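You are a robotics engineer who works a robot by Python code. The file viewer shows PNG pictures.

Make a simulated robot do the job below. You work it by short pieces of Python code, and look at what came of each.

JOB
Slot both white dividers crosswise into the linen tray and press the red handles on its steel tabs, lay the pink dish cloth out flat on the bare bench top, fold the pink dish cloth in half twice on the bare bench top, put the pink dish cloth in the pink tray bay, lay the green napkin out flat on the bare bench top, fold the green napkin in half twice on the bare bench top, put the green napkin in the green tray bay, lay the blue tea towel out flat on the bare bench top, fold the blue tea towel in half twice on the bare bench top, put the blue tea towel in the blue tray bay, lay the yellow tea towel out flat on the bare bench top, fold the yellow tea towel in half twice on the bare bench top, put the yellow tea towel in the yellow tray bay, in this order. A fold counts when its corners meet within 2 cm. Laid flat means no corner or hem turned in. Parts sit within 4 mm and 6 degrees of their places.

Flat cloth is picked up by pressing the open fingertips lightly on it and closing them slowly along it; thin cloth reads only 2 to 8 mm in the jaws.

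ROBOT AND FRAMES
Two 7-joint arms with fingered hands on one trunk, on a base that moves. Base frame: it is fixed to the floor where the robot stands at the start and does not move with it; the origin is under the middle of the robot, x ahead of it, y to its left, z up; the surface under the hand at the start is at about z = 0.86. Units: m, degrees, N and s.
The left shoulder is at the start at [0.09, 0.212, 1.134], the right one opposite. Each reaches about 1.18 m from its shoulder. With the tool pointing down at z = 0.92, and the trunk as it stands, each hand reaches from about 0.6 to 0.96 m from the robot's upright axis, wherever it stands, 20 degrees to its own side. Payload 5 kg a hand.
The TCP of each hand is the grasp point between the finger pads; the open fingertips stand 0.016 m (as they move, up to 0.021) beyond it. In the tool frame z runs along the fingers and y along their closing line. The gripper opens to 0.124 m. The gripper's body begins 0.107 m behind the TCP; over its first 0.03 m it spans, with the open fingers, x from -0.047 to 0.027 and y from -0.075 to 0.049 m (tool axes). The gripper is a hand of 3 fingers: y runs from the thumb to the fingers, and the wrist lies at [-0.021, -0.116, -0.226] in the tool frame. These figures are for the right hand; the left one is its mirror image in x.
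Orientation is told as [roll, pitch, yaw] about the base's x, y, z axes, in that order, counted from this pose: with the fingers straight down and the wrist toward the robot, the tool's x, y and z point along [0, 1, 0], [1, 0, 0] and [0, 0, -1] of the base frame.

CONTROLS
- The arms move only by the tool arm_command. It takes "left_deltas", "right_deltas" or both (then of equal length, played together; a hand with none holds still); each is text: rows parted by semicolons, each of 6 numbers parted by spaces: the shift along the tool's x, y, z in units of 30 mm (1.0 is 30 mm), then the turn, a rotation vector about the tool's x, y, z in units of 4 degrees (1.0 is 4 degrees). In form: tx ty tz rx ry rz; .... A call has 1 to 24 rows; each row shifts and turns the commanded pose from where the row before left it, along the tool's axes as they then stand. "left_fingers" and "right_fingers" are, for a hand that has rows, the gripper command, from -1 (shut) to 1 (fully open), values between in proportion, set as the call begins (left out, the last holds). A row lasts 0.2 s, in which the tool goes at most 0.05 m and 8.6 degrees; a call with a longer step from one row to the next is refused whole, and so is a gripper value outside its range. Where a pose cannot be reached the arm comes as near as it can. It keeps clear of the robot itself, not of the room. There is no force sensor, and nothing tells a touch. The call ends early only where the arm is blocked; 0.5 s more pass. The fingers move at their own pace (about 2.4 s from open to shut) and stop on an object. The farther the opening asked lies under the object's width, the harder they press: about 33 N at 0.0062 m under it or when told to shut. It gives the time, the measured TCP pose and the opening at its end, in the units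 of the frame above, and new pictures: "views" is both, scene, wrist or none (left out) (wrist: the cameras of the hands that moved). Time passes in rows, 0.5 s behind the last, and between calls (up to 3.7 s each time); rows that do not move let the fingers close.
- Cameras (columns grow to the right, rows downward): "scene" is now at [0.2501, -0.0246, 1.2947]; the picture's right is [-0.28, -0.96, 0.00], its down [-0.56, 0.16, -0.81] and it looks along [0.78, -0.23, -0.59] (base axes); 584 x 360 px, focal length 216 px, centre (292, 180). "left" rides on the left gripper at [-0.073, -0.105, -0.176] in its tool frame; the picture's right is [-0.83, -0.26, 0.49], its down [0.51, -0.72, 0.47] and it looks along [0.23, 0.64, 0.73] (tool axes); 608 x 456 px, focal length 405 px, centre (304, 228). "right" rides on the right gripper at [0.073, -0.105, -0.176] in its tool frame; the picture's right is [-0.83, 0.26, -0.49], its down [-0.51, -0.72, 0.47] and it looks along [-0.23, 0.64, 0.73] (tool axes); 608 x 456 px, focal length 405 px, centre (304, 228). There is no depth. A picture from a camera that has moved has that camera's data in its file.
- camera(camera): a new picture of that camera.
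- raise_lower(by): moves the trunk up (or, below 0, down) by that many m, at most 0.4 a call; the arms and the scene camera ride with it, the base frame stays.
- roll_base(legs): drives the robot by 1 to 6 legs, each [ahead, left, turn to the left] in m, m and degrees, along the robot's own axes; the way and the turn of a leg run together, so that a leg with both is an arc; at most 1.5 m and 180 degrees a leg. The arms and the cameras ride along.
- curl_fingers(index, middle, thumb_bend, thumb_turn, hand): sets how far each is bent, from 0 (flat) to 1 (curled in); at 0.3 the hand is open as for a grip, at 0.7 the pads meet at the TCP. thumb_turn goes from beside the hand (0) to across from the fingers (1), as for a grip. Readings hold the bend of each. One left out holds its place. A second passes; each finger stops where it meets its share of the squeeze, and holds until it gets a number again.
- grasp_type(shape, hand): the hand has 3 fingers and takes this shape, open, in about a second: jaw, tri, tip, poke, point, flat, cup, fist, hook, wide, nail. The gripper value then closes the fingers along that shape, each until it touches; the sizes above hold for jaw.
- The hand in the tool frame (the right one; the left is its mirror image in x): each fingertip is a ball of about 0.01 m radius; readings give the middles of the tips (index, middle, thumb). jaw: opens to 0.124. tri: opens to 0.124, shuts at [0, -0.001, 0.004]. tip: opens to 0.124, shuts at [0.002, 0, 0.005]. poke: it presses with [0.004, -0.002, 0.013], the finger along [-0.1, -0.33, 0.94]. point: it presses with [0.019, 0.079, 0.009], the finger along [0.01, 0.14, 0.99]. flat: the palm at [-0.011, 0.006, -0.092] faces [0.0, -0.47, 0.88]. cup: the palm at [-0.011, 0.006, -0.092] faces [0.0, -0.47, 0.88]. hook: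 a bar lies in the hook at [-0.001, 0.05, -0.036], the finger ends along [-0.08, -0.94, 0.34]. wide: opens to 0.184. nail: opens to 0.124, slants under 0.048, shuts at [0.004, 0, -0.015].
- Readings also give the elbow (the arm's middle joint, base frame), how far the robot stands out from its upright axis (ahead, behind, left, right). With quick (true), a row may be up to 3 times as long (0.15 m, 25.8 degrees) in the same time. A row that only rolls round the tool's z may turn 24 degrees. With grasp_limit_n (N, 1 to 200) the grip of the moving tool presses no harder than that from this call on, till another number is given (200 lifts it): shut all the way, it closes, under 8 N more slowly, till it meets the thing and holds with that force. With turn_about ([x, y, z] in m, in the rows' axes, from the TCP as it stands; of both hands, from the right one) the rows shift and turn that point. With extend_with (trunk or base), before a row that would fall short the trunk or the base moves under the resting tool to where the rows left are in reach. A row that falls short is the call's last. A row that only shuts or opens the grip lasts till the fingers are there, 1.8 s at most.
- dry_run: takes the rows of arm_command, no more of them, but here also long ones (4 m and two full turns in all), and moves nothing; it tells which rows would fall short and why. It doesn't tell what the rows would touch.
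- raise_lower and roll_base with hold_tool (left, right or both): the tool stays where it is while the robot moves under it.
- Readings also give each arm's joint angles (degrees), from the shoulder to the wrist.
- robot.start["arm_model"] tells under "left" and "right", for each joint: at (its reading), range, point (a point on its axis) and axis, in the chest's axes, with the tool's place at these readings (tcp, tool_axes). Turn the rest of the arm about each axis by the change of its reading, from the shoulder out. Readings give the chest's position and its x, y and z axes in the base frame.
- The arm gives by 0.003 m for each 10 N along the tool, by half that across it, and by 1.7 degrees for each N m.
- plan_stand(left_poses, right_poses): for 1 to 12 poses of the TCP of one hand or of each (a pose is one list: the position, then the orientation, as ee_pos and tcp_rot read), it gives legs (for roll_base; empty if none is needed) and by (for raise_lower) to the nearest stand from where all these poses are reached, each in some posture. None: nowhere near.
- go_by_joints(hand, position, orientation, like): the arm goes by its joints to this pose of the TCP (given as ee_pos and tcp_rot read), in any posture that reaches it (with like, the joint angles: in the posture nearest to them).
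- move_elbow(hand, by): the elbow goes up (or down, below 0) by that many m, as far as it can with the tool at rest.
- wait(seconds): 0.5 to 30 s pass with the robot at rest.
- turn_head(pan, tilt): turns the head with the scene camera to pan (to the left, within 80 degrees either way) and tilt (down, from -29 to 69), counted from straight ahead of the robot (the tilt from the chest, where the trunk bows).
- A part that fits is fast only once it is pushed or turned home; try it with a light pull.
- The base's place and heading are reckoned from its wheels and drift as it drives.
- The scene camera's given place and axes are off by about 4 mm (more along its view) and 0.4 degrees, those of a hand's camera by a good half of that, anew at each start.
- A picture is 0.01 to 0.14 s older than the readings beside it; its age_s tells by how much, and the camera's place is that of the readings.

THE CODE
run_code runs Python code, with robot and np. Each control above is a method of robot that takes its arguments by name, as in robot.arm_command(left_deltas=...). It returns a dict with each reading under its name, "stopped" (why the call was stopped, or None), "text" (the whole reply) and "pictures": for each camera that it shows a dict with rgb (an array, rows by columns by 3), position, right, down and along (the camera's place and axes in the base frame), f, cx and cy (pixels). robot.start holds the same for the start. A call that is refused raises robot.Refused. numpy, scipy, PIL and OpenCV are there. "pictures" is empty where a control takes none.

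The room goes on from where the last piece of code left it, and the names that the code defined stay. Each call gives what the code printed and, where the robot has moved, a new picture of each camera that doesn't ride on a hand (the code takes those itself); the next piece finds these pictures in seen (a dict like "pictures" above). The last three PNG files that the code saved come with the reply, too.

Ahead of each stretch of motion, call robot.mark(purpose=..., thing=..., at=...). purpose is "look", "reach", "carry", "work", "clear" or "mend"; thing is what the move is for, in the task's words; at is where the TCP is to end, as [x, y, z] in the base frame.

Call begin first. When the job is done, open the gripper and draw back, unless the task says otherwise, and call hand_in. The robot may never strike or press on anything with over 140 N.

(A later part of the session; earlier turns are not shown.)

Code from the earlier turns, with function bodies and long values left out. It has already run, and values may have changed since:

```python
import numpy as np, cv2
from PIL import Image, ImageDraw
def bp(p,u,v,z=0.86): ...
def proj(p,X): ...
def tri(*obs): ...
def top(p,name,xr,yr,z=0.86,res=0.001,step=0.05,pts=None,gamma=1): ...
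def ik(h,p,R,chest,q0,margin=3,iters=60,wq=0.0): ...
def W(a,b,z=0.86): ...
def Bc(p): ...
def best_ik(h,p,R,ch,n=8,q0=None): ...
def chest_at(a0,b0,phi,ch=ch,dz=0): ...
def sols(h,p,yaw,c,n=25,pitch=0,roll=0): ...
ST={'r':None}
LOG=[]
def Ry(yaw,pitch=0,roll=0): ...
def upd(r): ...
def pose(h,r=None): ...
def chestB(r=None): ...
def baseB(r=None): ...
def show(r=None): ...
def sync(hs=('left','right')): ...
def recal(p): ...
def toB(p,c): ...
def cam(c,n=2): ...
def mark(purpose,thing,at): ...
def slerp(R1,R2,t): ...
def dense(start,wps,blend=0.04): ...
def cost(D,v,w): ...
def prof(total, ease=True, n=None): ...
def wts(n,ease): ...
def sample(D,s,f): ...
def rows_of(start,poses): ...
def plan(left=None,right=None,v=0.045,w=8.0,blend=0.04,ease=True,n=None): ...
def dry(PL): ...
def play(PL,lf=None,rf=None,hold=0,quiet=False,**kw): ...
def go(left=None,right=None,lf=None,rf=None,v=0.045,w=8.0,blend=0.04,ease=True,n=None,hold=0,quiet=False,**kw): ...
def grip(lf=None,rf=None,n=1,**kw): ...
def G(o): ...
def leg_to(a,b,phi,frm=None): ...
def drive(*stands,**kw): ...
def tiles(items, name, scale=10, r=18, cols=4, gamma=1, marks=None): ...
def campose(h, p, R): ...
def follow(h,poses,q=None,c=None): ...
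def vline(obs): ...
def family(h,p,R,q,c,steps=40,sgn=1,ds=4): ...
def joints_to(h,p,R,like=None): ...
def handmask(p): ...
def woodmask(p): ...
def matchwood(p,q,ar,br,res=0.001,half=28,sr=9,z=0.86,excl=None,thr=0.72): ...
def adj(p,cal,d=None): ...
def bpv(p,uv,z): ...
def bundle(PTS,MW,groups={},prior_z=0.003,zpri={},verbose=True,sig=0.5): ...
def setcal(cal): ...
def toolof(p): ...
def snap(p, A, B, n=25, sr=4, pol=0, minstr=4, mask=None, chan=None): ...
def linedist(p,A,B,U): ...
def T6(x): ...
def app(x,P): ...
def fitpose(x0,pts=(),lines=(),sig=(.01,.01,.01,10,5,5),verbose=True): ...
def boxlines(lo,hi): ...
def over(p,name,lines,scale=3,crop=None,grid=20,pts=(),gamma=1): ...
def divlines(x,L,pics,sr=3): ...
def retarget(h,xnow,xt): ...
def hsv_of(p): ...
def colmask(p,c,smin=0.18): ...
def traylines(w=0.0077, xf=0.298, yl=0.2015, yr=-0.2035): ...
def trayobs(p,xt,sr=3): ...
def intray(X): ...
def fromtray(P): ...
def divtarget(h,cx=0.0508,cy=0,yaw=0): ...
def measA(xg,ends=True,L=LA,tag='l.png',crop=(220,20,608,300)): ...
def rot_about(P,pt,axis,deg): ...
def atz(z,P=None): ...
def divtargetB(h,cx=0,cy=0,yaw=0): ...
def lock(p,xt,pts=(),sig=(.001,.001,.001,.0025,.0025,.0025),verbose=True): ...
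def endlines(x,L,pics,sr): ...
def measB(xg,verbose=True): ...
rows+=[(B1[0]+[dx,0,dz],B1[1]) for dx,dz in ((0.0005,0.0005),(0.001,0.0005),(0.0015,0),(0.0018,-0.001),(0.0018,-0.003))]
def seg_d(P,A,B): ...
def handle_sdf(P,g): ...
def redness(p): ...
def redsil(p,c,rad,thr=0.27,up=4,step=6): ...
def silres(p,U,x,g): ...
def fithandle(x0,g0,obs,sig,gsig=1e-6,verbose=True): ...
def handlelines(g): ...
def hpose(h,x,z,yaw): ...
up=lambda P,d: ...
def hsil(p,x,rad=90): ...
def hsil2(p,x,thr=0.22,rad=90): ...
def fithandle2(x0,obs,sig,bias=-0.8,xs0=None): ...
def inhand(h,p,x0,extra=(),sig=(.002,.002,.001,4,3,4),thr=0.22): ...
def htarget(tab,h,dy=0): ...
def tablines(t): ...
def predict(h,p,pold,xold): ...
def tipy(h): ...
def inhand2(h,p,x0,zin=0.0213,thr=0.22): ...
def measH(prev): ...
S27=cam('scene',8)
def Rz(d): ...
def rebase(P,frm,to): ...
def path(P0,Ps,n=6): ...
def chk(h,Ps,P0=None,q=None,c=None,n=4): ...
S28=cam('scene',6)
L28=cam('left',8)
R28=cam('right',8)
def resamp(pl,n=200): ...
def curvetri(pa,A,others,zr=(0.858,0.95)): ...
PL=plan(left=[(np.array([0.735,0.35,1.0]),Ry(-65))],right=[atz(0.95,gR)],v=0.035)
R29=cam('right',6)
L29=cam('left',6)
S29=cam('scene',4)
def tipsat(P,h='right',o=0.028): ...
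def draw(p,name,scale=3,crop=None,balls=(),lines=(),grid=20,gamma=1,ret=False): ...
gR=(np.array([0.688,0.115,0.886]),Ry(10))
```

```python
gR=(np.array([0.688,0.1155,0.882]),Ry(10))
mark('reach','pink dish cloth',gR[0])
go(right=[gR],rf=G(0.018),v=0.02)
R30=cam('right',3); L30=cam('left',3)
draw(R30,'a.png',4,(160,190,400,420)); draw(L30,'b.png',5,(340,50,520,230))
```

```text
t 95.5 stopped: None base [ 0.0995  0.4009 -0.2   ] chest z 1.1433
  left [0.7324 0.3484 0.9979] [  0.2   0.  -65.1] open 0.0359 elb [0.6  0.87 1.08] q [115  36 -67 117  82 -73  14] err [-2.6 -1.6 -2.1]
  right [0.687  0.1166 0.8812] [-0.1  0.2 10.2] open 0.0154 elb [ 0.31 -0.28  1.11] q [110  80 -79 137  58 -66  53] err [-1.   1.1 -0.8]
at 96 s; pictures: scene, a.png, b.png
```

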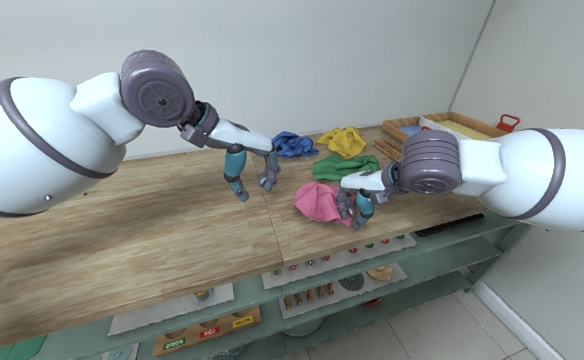

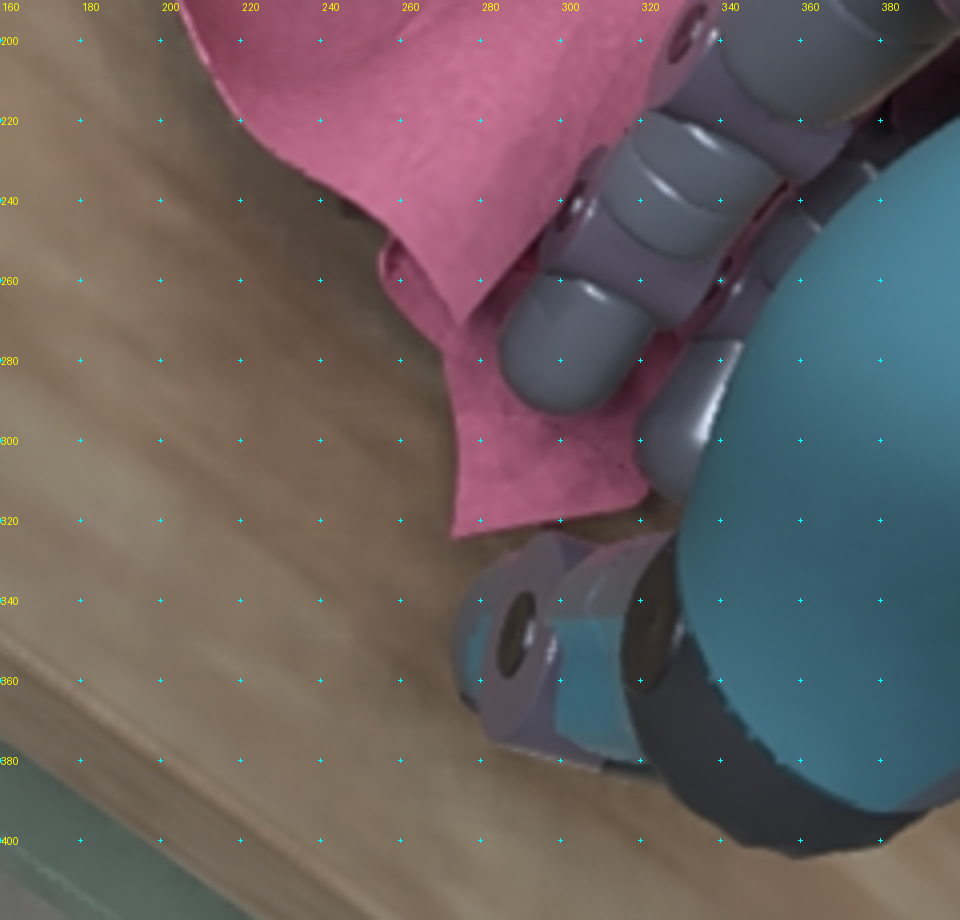

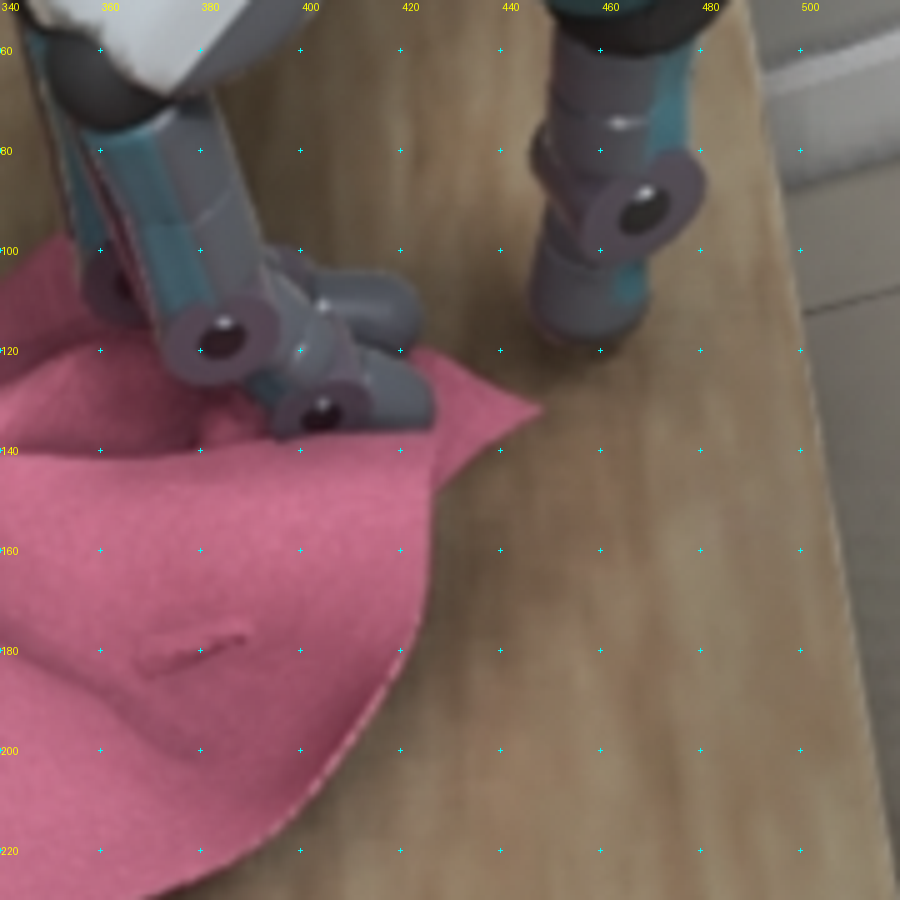

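```python
mark('work','pink dish cloth',[0.675,0.035,0.877])
go(right=[atz(0.8765,gR)],v=0.01,quiet=True); show()
go(right=[(np.array([0.675,0.035,0.8765]),Ry(20))],v=0.015)
R31=cam('right',4); L31=cam('left',4); S31=cam('scene',4)
draw(R31,'a.png',3,(60,60,420,420)); draw(L31,'b.png',4,(290,0,550,280))
```

```text
t 96.7 stopped: None base [ 0.0995  0.4009 -0.2   ] chest z 1.1433
  left [0.7325 0.3485 0.9978] [  0.2   0.  -65.1] open 0.0359 elb [0.6  0.87 1.08] q [115  36 -67 117  82 -73  14] err [-2.5 -1.5 -2.2]
  right [0.6871 0.1162 0.8769] [-0.   0.2 10.2] open 0.0171 elb [ 0.31 -0.28  1.11] q [109  80 -79 137  57 -65  53] err [-0.9  0.7  0.4]
t 98.5 stopped: None base [ 0.0995  0.4009 -0.2   ] chest z 1.1433
  left [0.7323 0.3486 0.998 ] [  0.2   0.  -65.1] open 0.0359 elb [0.6  0.87 1.08] q [115  36 -67 117  82 -73  14] err [-2.7 -1.4 -2. ]
  right [0.6739 0.0344 0.8766] [ 0.3 -0.2 19.9] open 0.0188 elb [ 0.22 -0.29  1.13] q [107  91 -78 132  71 -52  27] err [-1.1 -0.6  0.1]
at 99 s; pictures: scene, a.png, b.png
```

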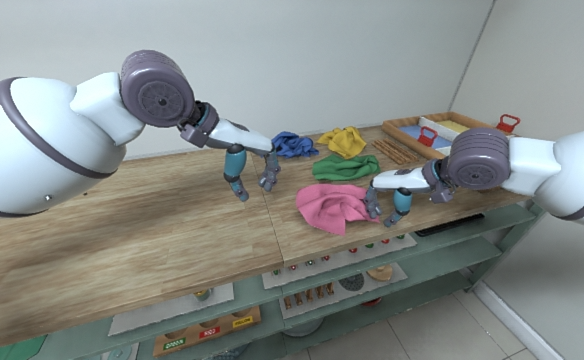

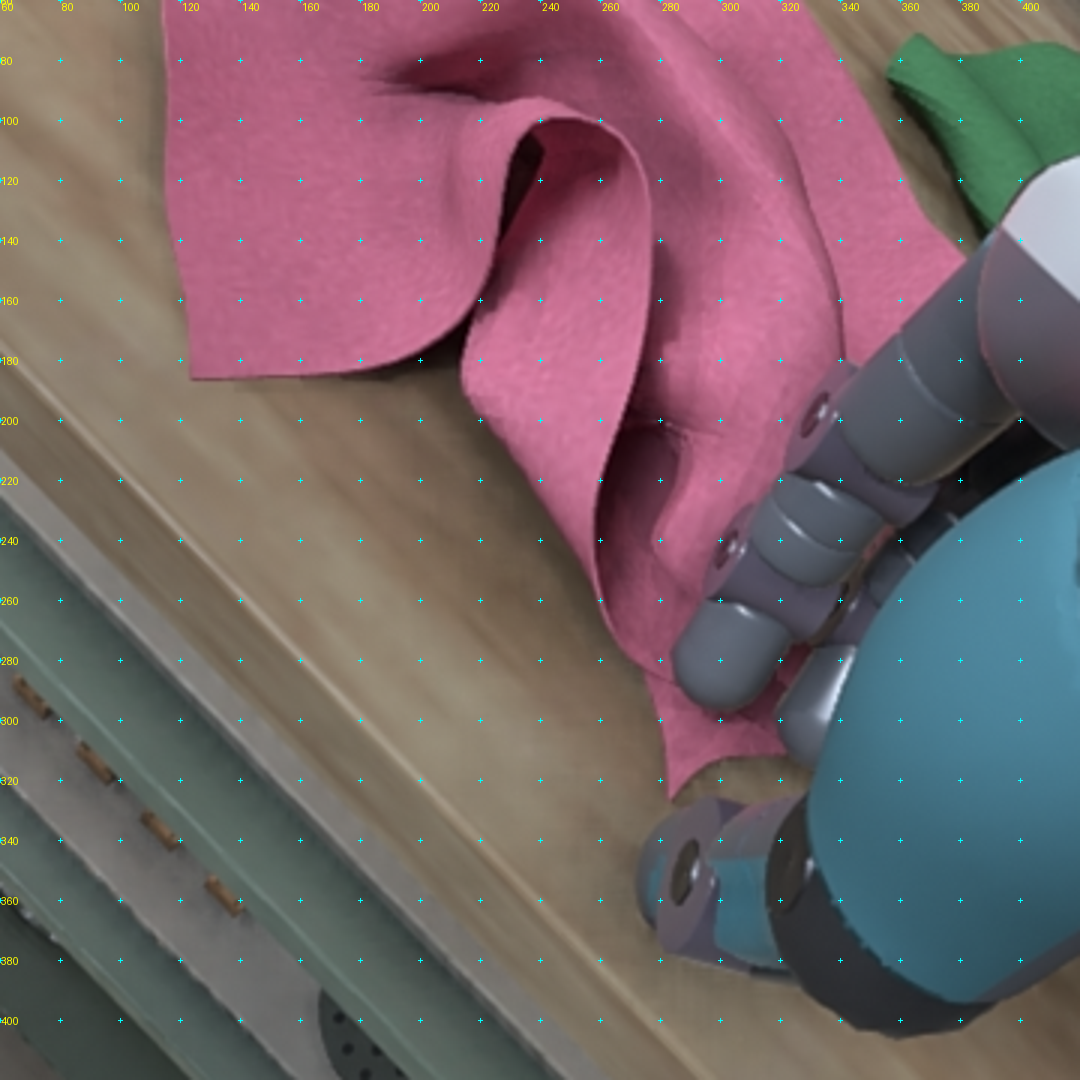

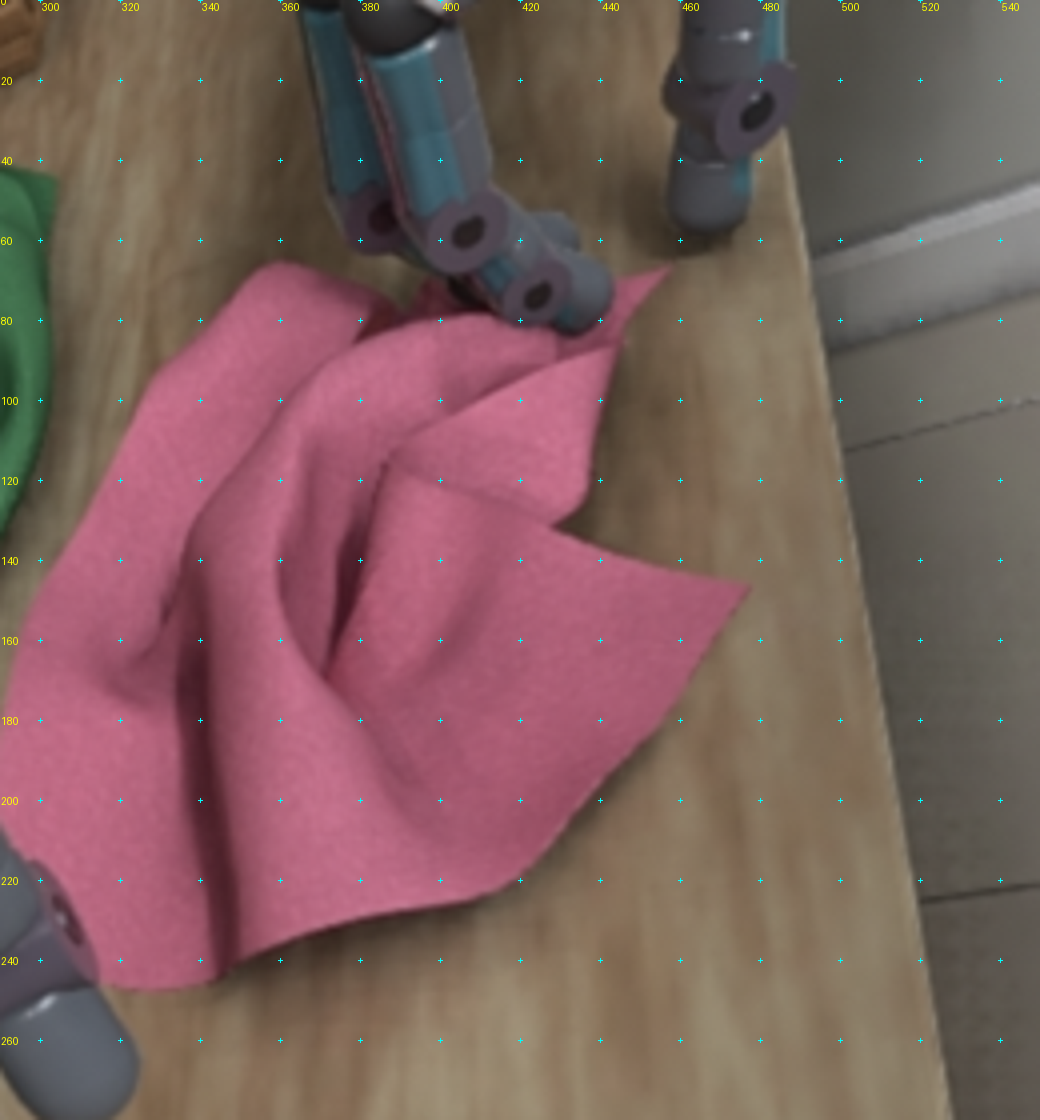

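```python
cA=tri((R31,123,186.5),(L31,477.5,146.5)); print(cA)
print(tri((R31,283.5,326),(L31,458,66)))
print(tri((R31,250,98),(L31,387,117)))
top(L31,'a.png',(0.62,0.92),(-0.02,0.30),z=0.864,res=0.0003)
top(R31,'b.png',(0.62,0.92),(-0.02,0.30),z=0.864,res=0.0003)
draw(R31,'c.png',2)
```

```text
(array([0.6552, 0.1505, 0.8614]), [array([ 2.3, -0.9]), array([1.4, 0.3])])
(array([0.6651, 0.0388, 0.863 ]), [array([ 1.2, -0.6]), array([0.7, 0.3])])
(array([0.7203, 0.1388, 0.9138]), [array([ 6.2, -2.7]), array([3.5, 2. ])])
at 99 s; pictures: a.png, b.png, c.png
```

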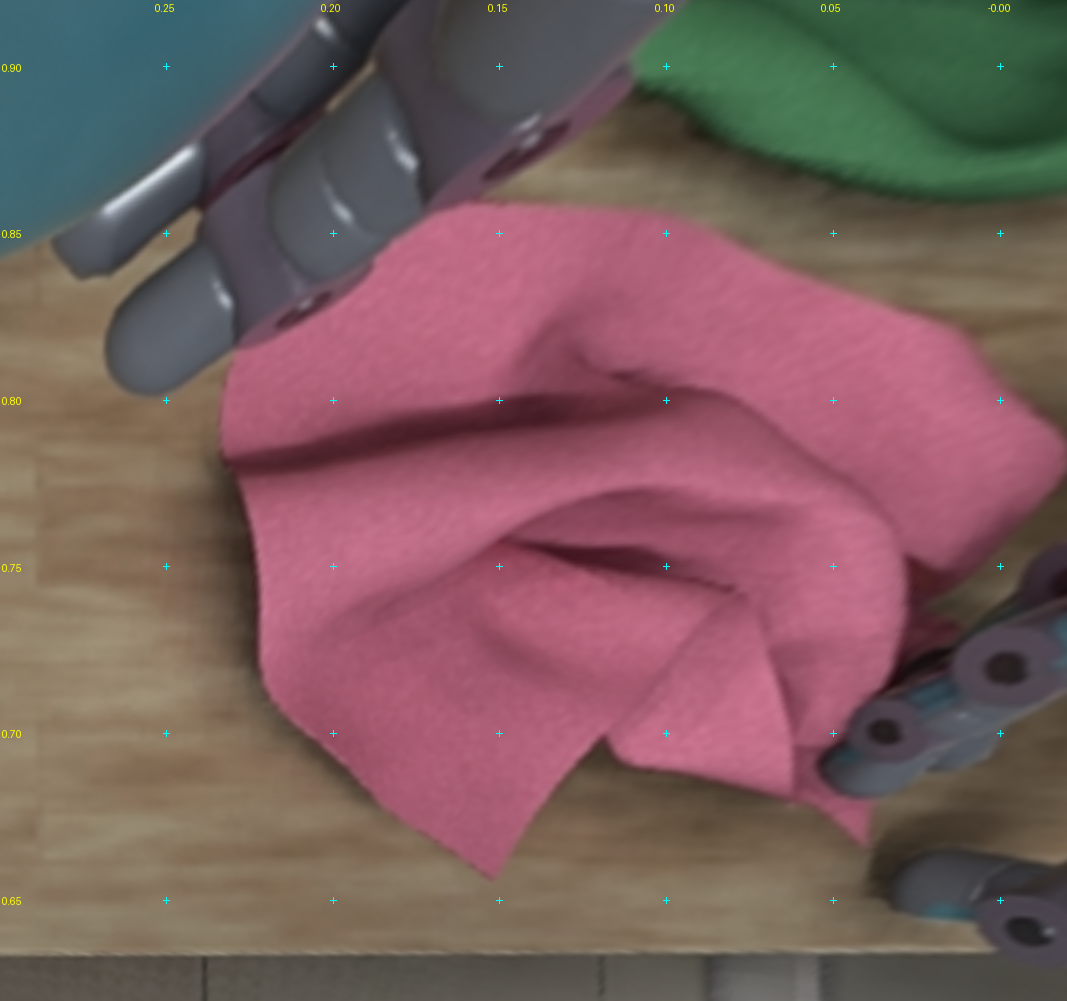

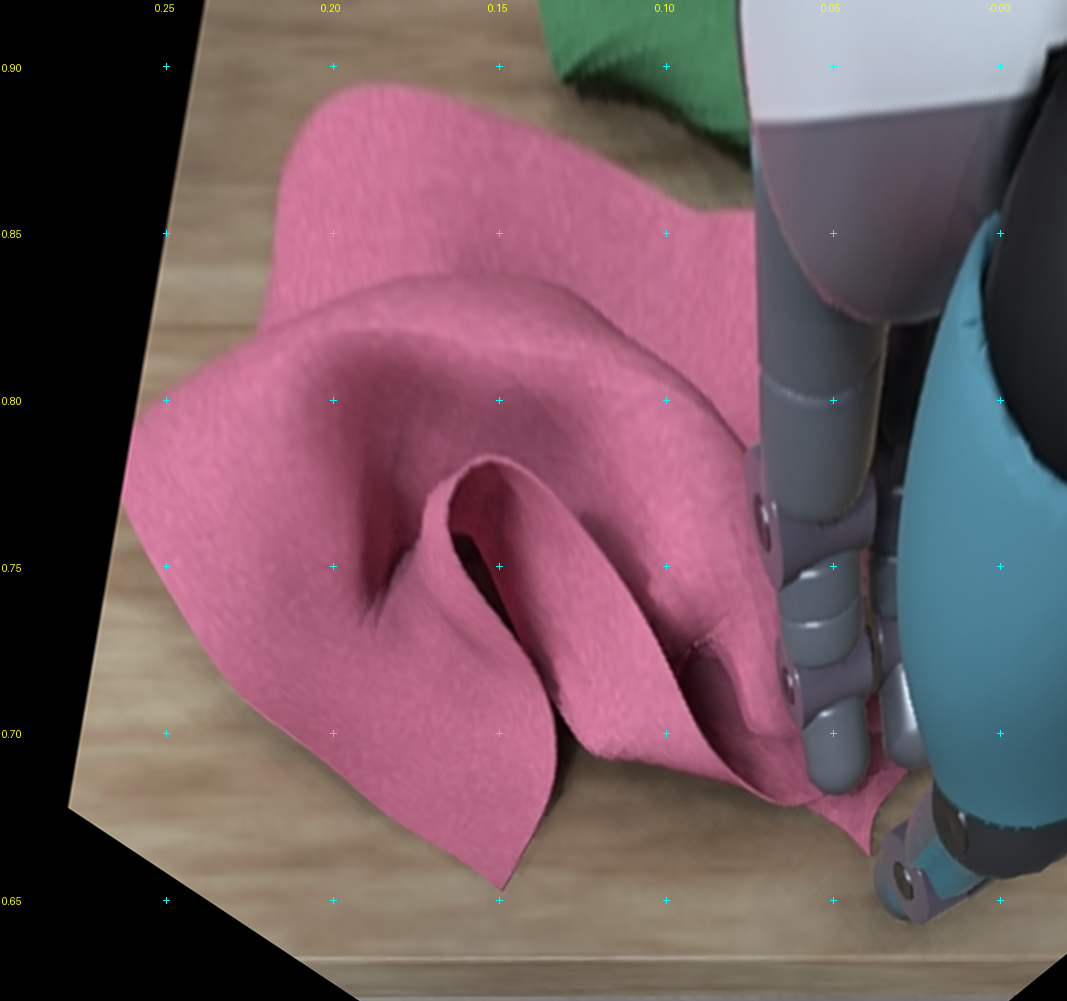

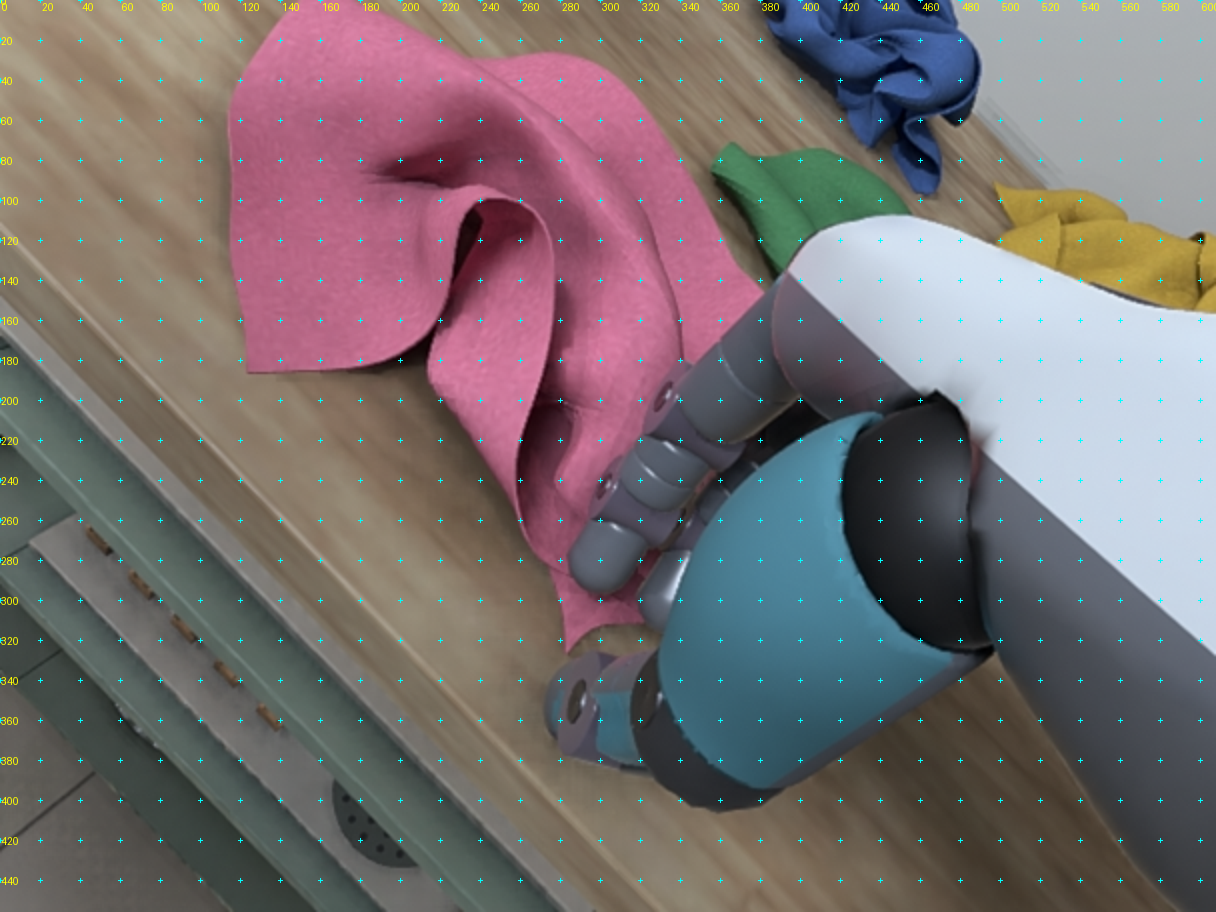

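```python
gL=(np.array([0.685,0.165,0.877]),Ry(-20))
PR=(np.array([0.688,-0.03,0.8765]),Ry(30))
chk('left',[atz(0.955,gL),gL],n=2); chk('right',[PR],n=2)
PL=plan(left=[atz(0.955,(gL[0]+[0,0.015,0],gL[1]))],right=[PR],v=0.025,w=6)
print(dry(PL)['text'][:200])
```

```text
left [0.71  0.258 0.978] [  0.   0. -42.] q [117.  25. -74. 120.  63. -81.  51.] e 0.0 elb [0.64 0.78 1.09]
left [0.685 0.165 0.955] [  0.   0. -20.] q [118.   9. -79. 115.  52. -97.  80.] e 0.0 elb [0.67 0.65 1.09]
left [0.685 0.165 0.916] [  0.   0. -20.] q [116.   9. -82. 116.  49. -95.  81.] e 0.0 elb [0.67 0.65 1.07]
left [0.685 0.165 0.877] [  0.   0. -20.] q [114.  10. -85. 115.  45. -93.  82.] e 0.0 elb [0.66 0.66 1.05]
right [0.682 0.003 0.876] [ 0.  0. 25.] q [107.  92. -78. 128.  80. -50.  13.] e 0.0 elb [ 0.21 -0.29  1.14]
right [ 0.688 -0.03   0.876] [ 0.  0. 30.] q [107.  93. -78. 123.  89. -49.  -1.] e 0.0 elb [ 0.2  -0.29  1.14]
every row is in reach
left fingertips at the last pose, as now bent (base frame): [[0.726, -0.027, 0.95], [0.74, -0.008, 0.95], [0.684, 0.013, 0.951]]
right fingertips at the last pose, as now bent (b
at 99 s; pictures: scene
```

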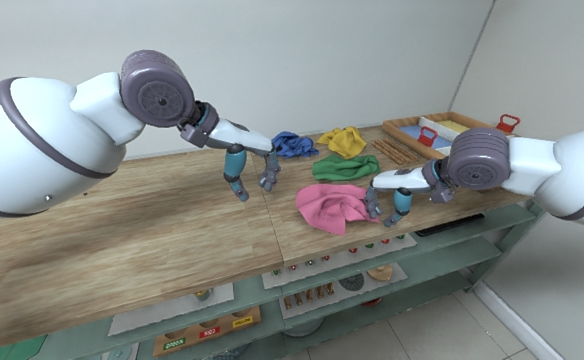

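```python
mark('reach','pink dish cloth',gL[0])
PL=plan(left=[(np.array([0.685,0.185,0.95]),Ry(-28))],right=[PR],v=0.028,w=6)
play(PL,lf=G(0.04))
R32=cam('right',4); L32=cam('left',4); S32=cam('scene',4)
draw(R32,'a.png',2); draw(L32,'b.png',2)
```

```text
t 100.8 stopped: None base [ 0.0995  0.4009 -0.2   ] chest z 1.143
  left [0.6849 0.1851 0.9518] [  0.    0.  -28.1] open 0.0397 elb [0.66 0.68 1.09] q [117  13 -78 118  53 -91  72] err [-0.1  0.1  1.8]
  right [ 0.689  -0.0296  0.8777] [ 0.3 -0.2 29.9] open 0.0175 elb [ 0.2  -0.29  1.14] q [106  93 -77 122  89 -48  -1] err [1.  0.4 1.2]
at 101 s; pictures: scene, a.png, b.png
```

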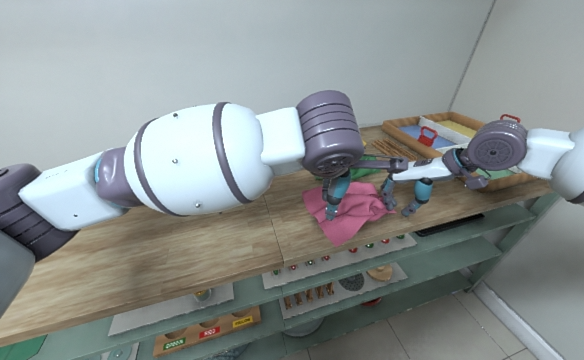

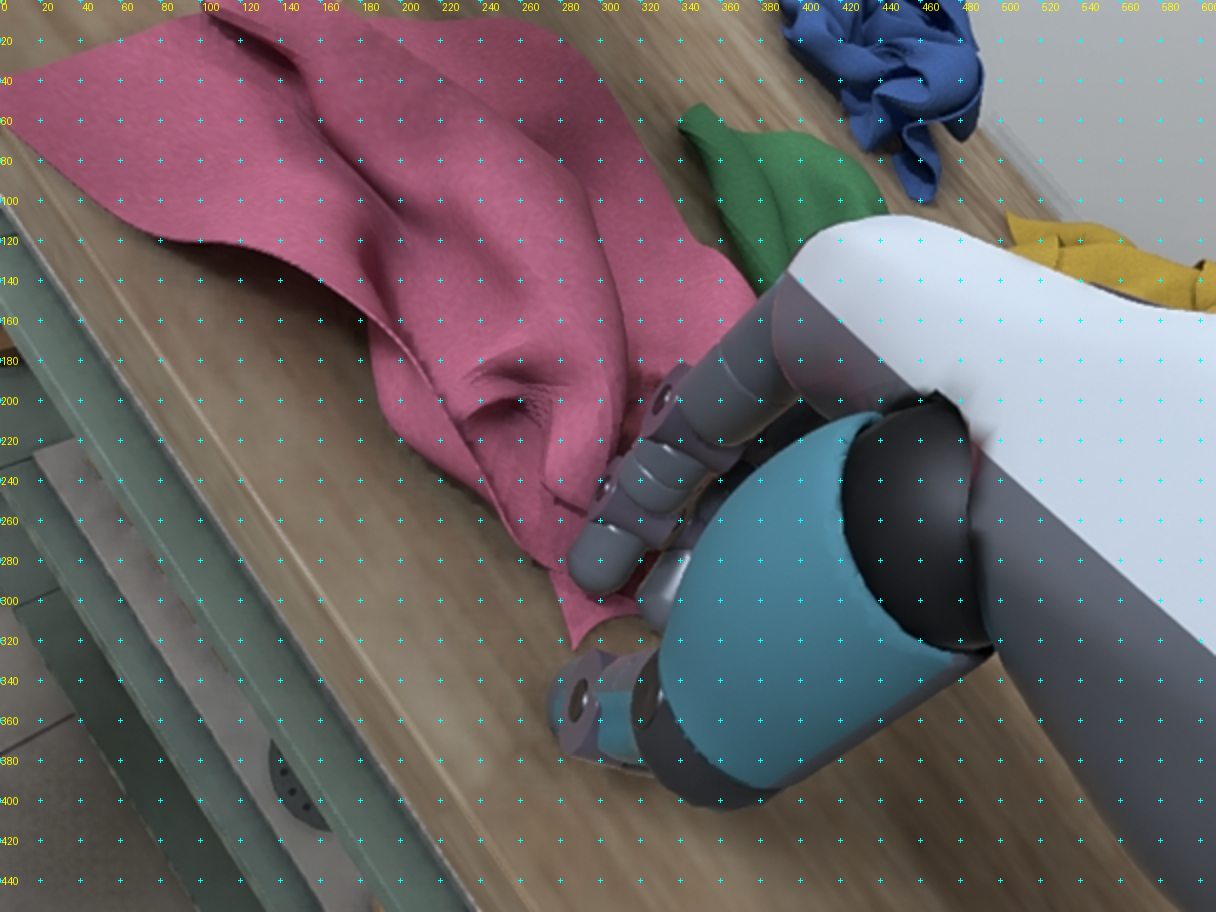

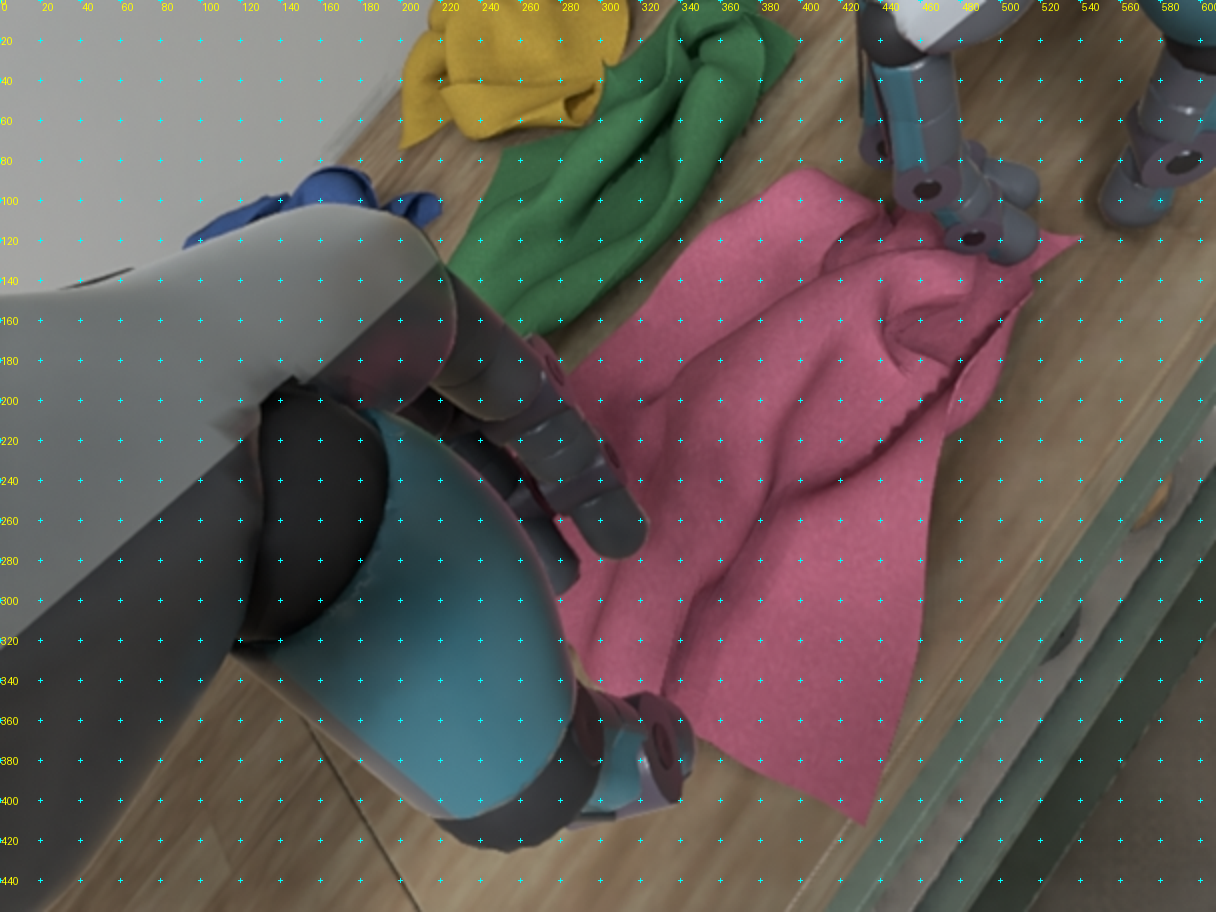

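```python
top(L32,'a.png',(0.60,0.90),(-0.08,0.26),z=0.863,res=0.0003)
print(bp(L32,432.5,412,0.862), tri((L32,432.5,412),(S32,336,246)))
draw(S32,'b.png',8,(295,170,420,255),grid=10)
```

```text
[0.6316 0.185  0.862 ] (array([0.6322, 0.1856, 0.8631]), [array([-2. , -0.2]), array([0.4, 0.3])])
at 101 s; pictures: a.png, b.png
```

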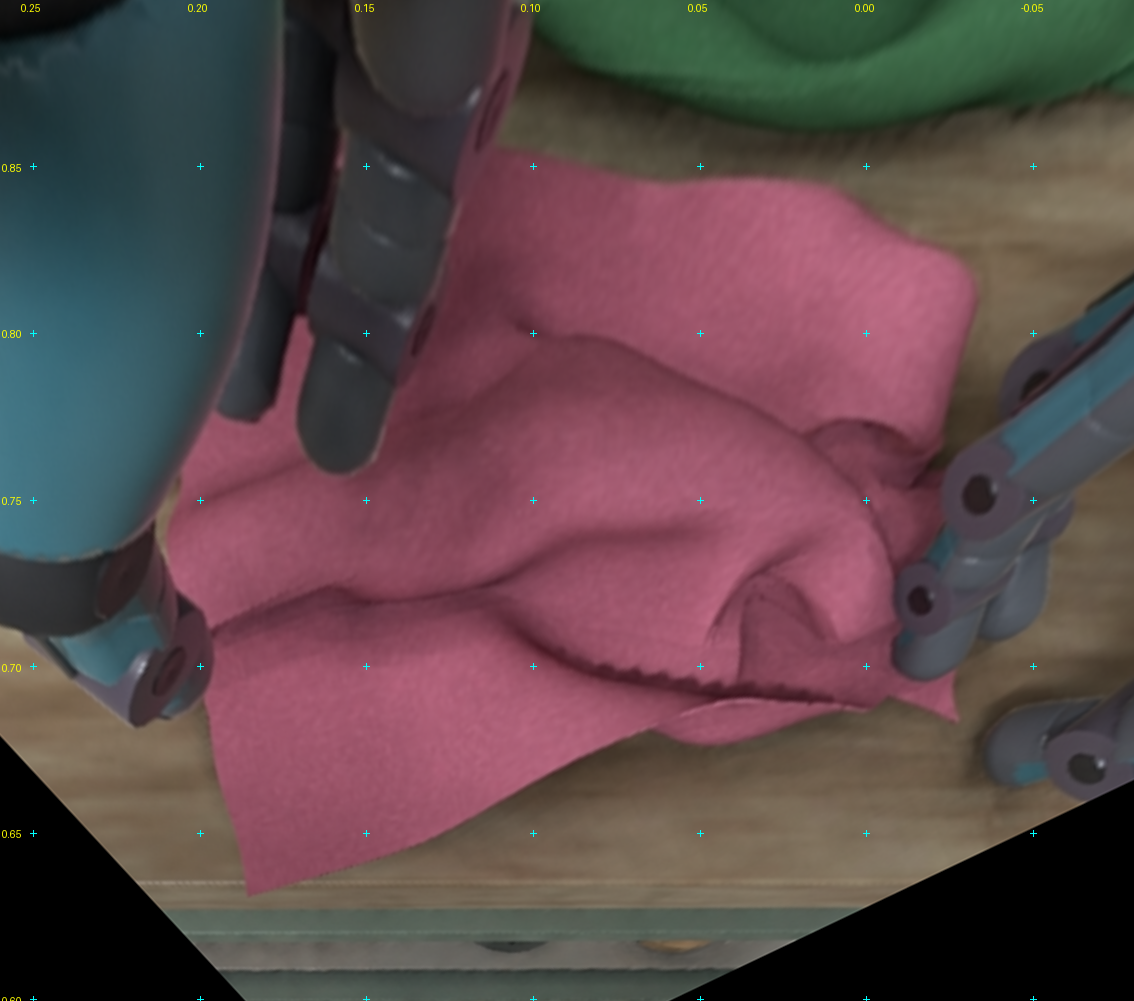

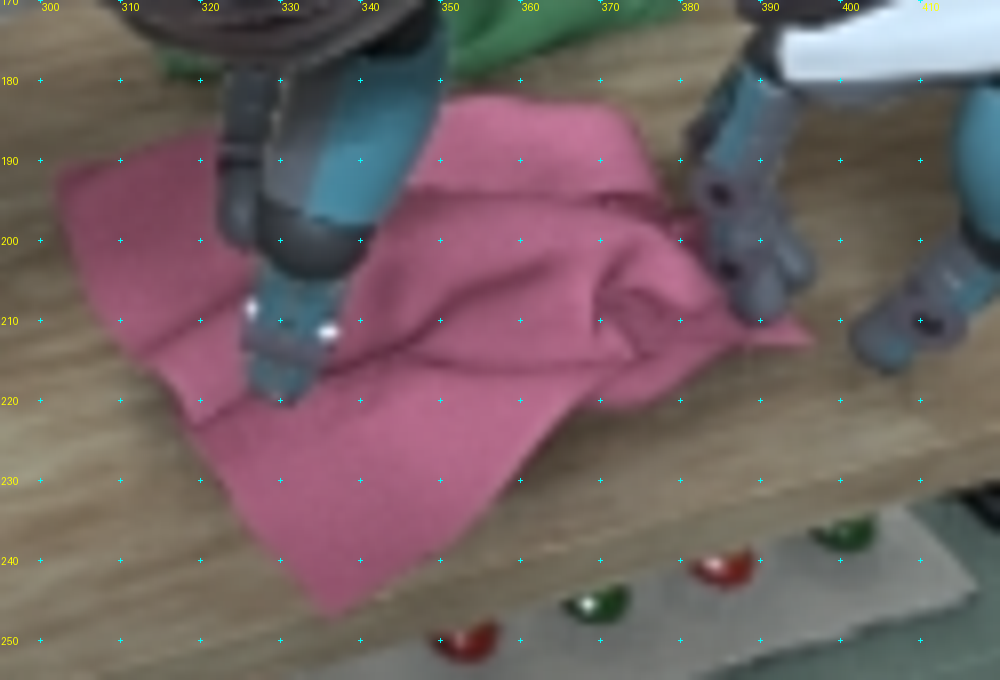

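```python
gL=(np.array([0.668,0.1655,0.8745]),Ry(-30,-2.5))
mark('reach','pink dish cloth',gL[0])
go(left=[atz(0.90,gL),gL],lf=G(0.035),v=0.022,blend=0.015)
print(ST['r']['left_fingertips'])
L33=cam('left',3); draw(L33,'a.png',3,(200,160,480,440))
r=grip(lf=-1,n=1,grasp_limit_n=7)
print(ST['r']['left_fingertips'],ST['r']['left_bend'])
L34=cam('left',3); R34=cam('right',3); S34=cam('scene',3)
draw(L34,'b.png',3,(200,160,480,440)); draw(S34,'c.png',8,(295,170,420,255),grid=10)
```

```text
t 102.3 stopped: None base [ 0.0995  0.4009 -0.2   ] chest z 1.1459
  left [0.6682 0.1641 0.8775] [  0.2  -2.4 -30.1] open 0.0353 elb [0.66 0.67 1.04] q [112  12 -84 119  43 -88  74] err [ 0.2 -1.4  3. ]
  right [ 0.6888 -0.0291  0.8778] [ 0.2 -0.2 29.9] open 0.0175 elb [ 0.2  -0.29  1.14] q [106  93 -77 122  89 -48  -1] err [0.8 0.9 1.3]
[[-0.0096, 0.026, 0.0053], [0.0152, 0.0265, 0.0048], [0.0002, -0.0278, 0.0027]]
t 103.1 stopped: None base [ 0.0995  0.4009 -0.2   ] chest z 1.1459
  left [0.6663 0.1642 0.8772] [ -0.1  -2.2 -30.1] open 0.0194 elb [0.65 0.67 1.04] q [112  12 -84 119  44 -88  74] err [-1.7 -1.3  2.7]
  right [ 0.6886 -0.0292  0.8777] [ 0.2 -0.2 29.9] open 0.0175 elb [ 0.2  -0.29  1.14] q [106  93 -77 122  89 -48  -1] err [0.6 0.8 1.2]
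[[-0.0079, 0.0198, 0.0045], [0.0149, 0.0191, 0.0046], [0.0015, -0.0239, 0.0041]] [0.64, 0.64, 0.63, 1.0]
at 104 s; pictures: scene, a.png, b.png, c.png
```

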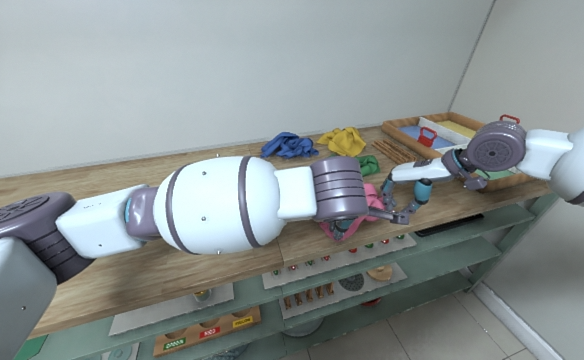

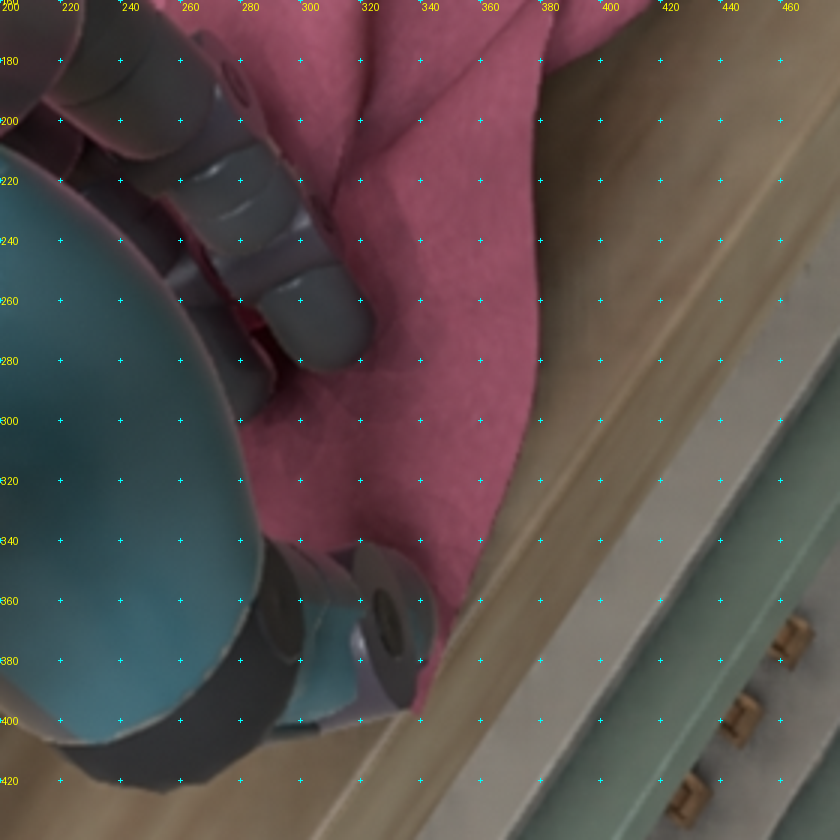

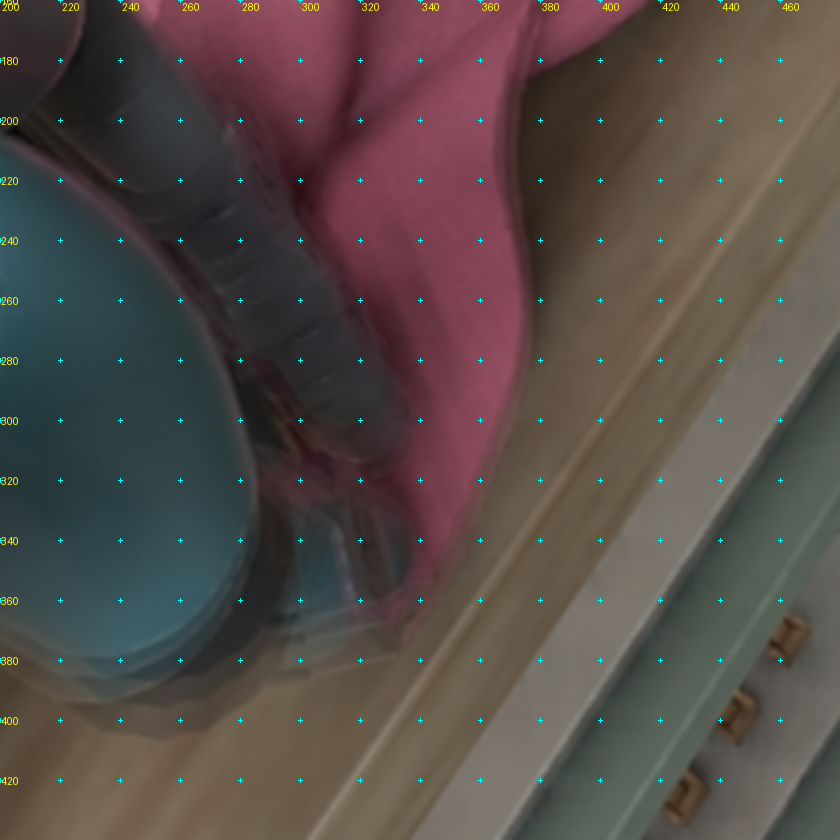

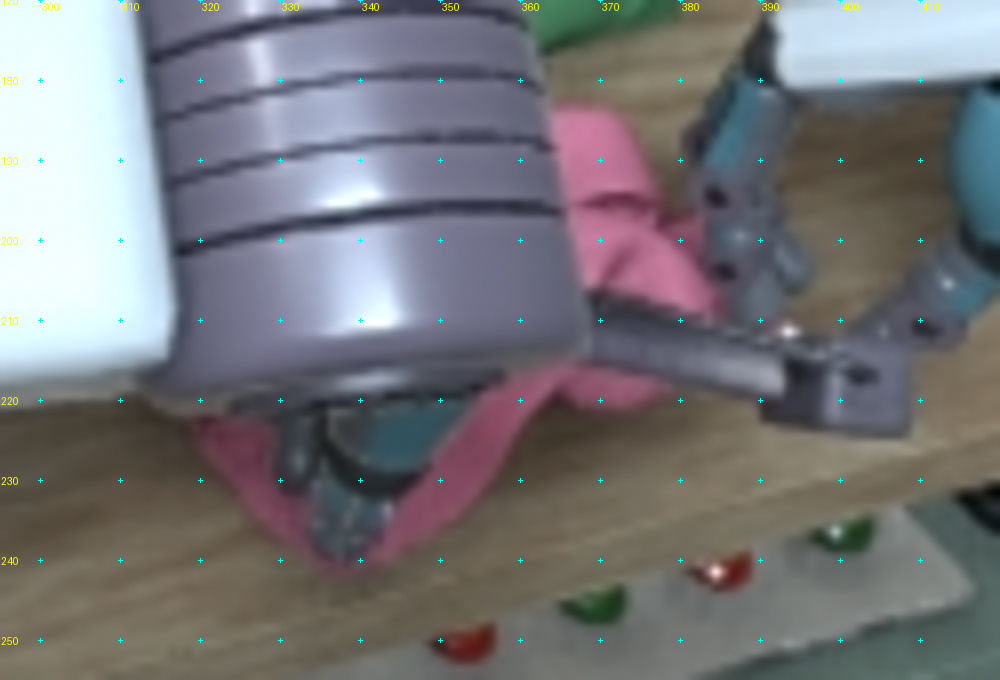

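```python
L34=cam('left',4); R34=cam('right',3)
r=robot.camera(camera='left'); print(r['text'][:900])
draw(L34,'b.png',4,(220,200,440,420),gamma=0.6); draw(R34,'a.png',3,(0,0,340,300))
```

```text
taken
at 104 s; pictures: b.png, a.png
```

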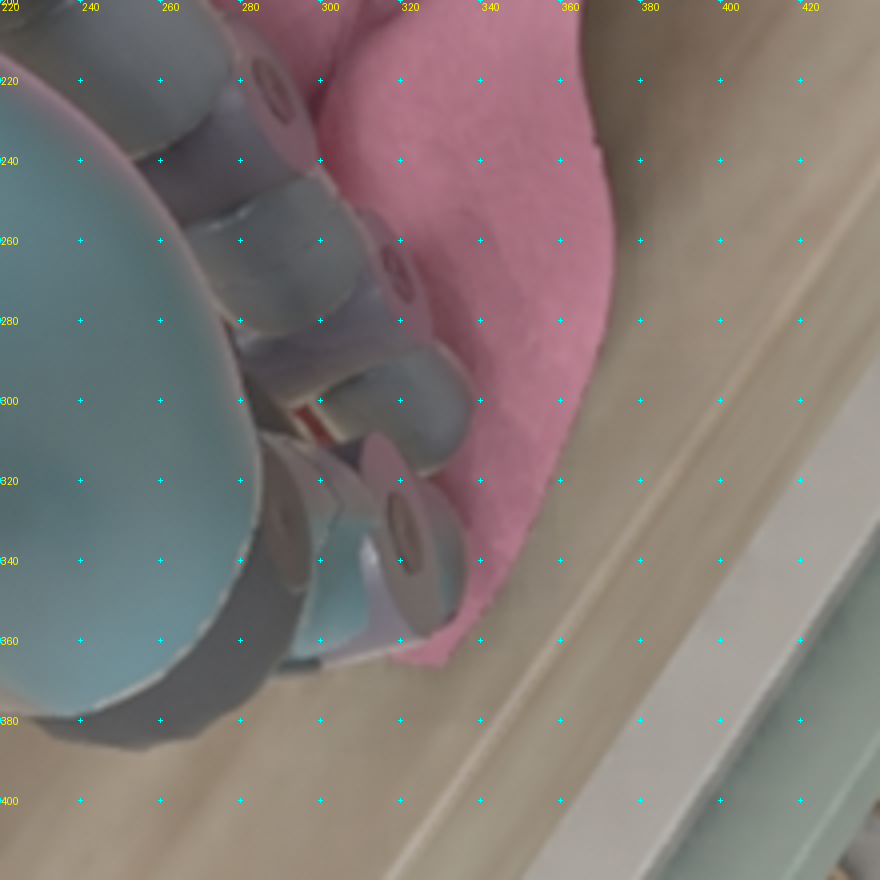

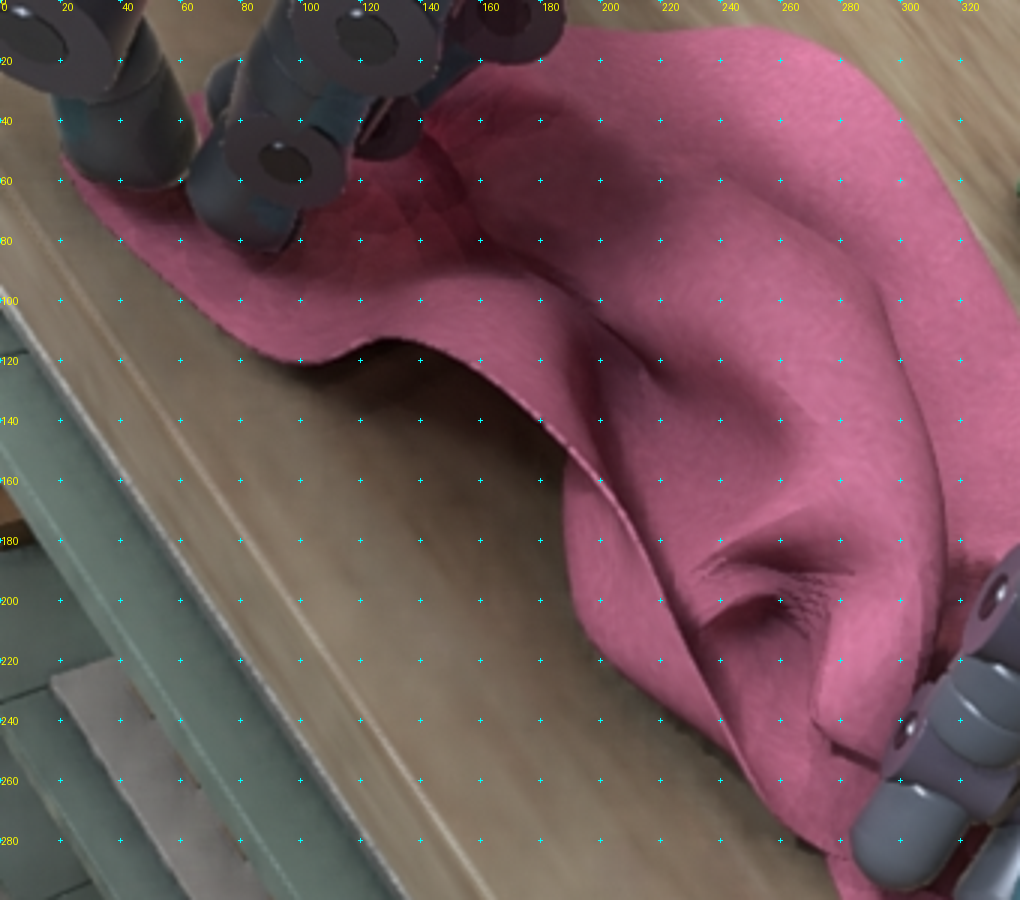

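```python
print(len(LOG), type(LOG[0]))
rows=[]
for r_ in LOG:
    r_=r_ if isinstance(r_,dict) else r_[-1]
    for h in ('left','right'):
        if h+'_fingertips' in r_:
            f_=np.array(r_[h+'_fingertips']); rows.append((h,r_['clock'],r_[h+'_opening'],r_[h+'_ee_pos'][2],*f_[:,2],*f_[:,1],*r_[h+'_bend'][:3]))
for h in ('left','right'):
    last=None
    for x in rows:
        if x[0]==h:
            key=tuple(x[4:7])
            if key!=last: print(h[0],'t%.1f o %.4f z %.4f | tz %.4f %.4f %.4f | ty %.4f %.4f %.4f | %.2f %.2f %.2f'%x[1:])
            last=key
```

```text
Traceback (most recent call last):
  File "code95", line 1, in <module>
    print(len(LOG), type(LOG[0]))
                         ~~~^^^
IndexError: list index out of range
at 104 s; pictures: none, as the robot has not moved
```

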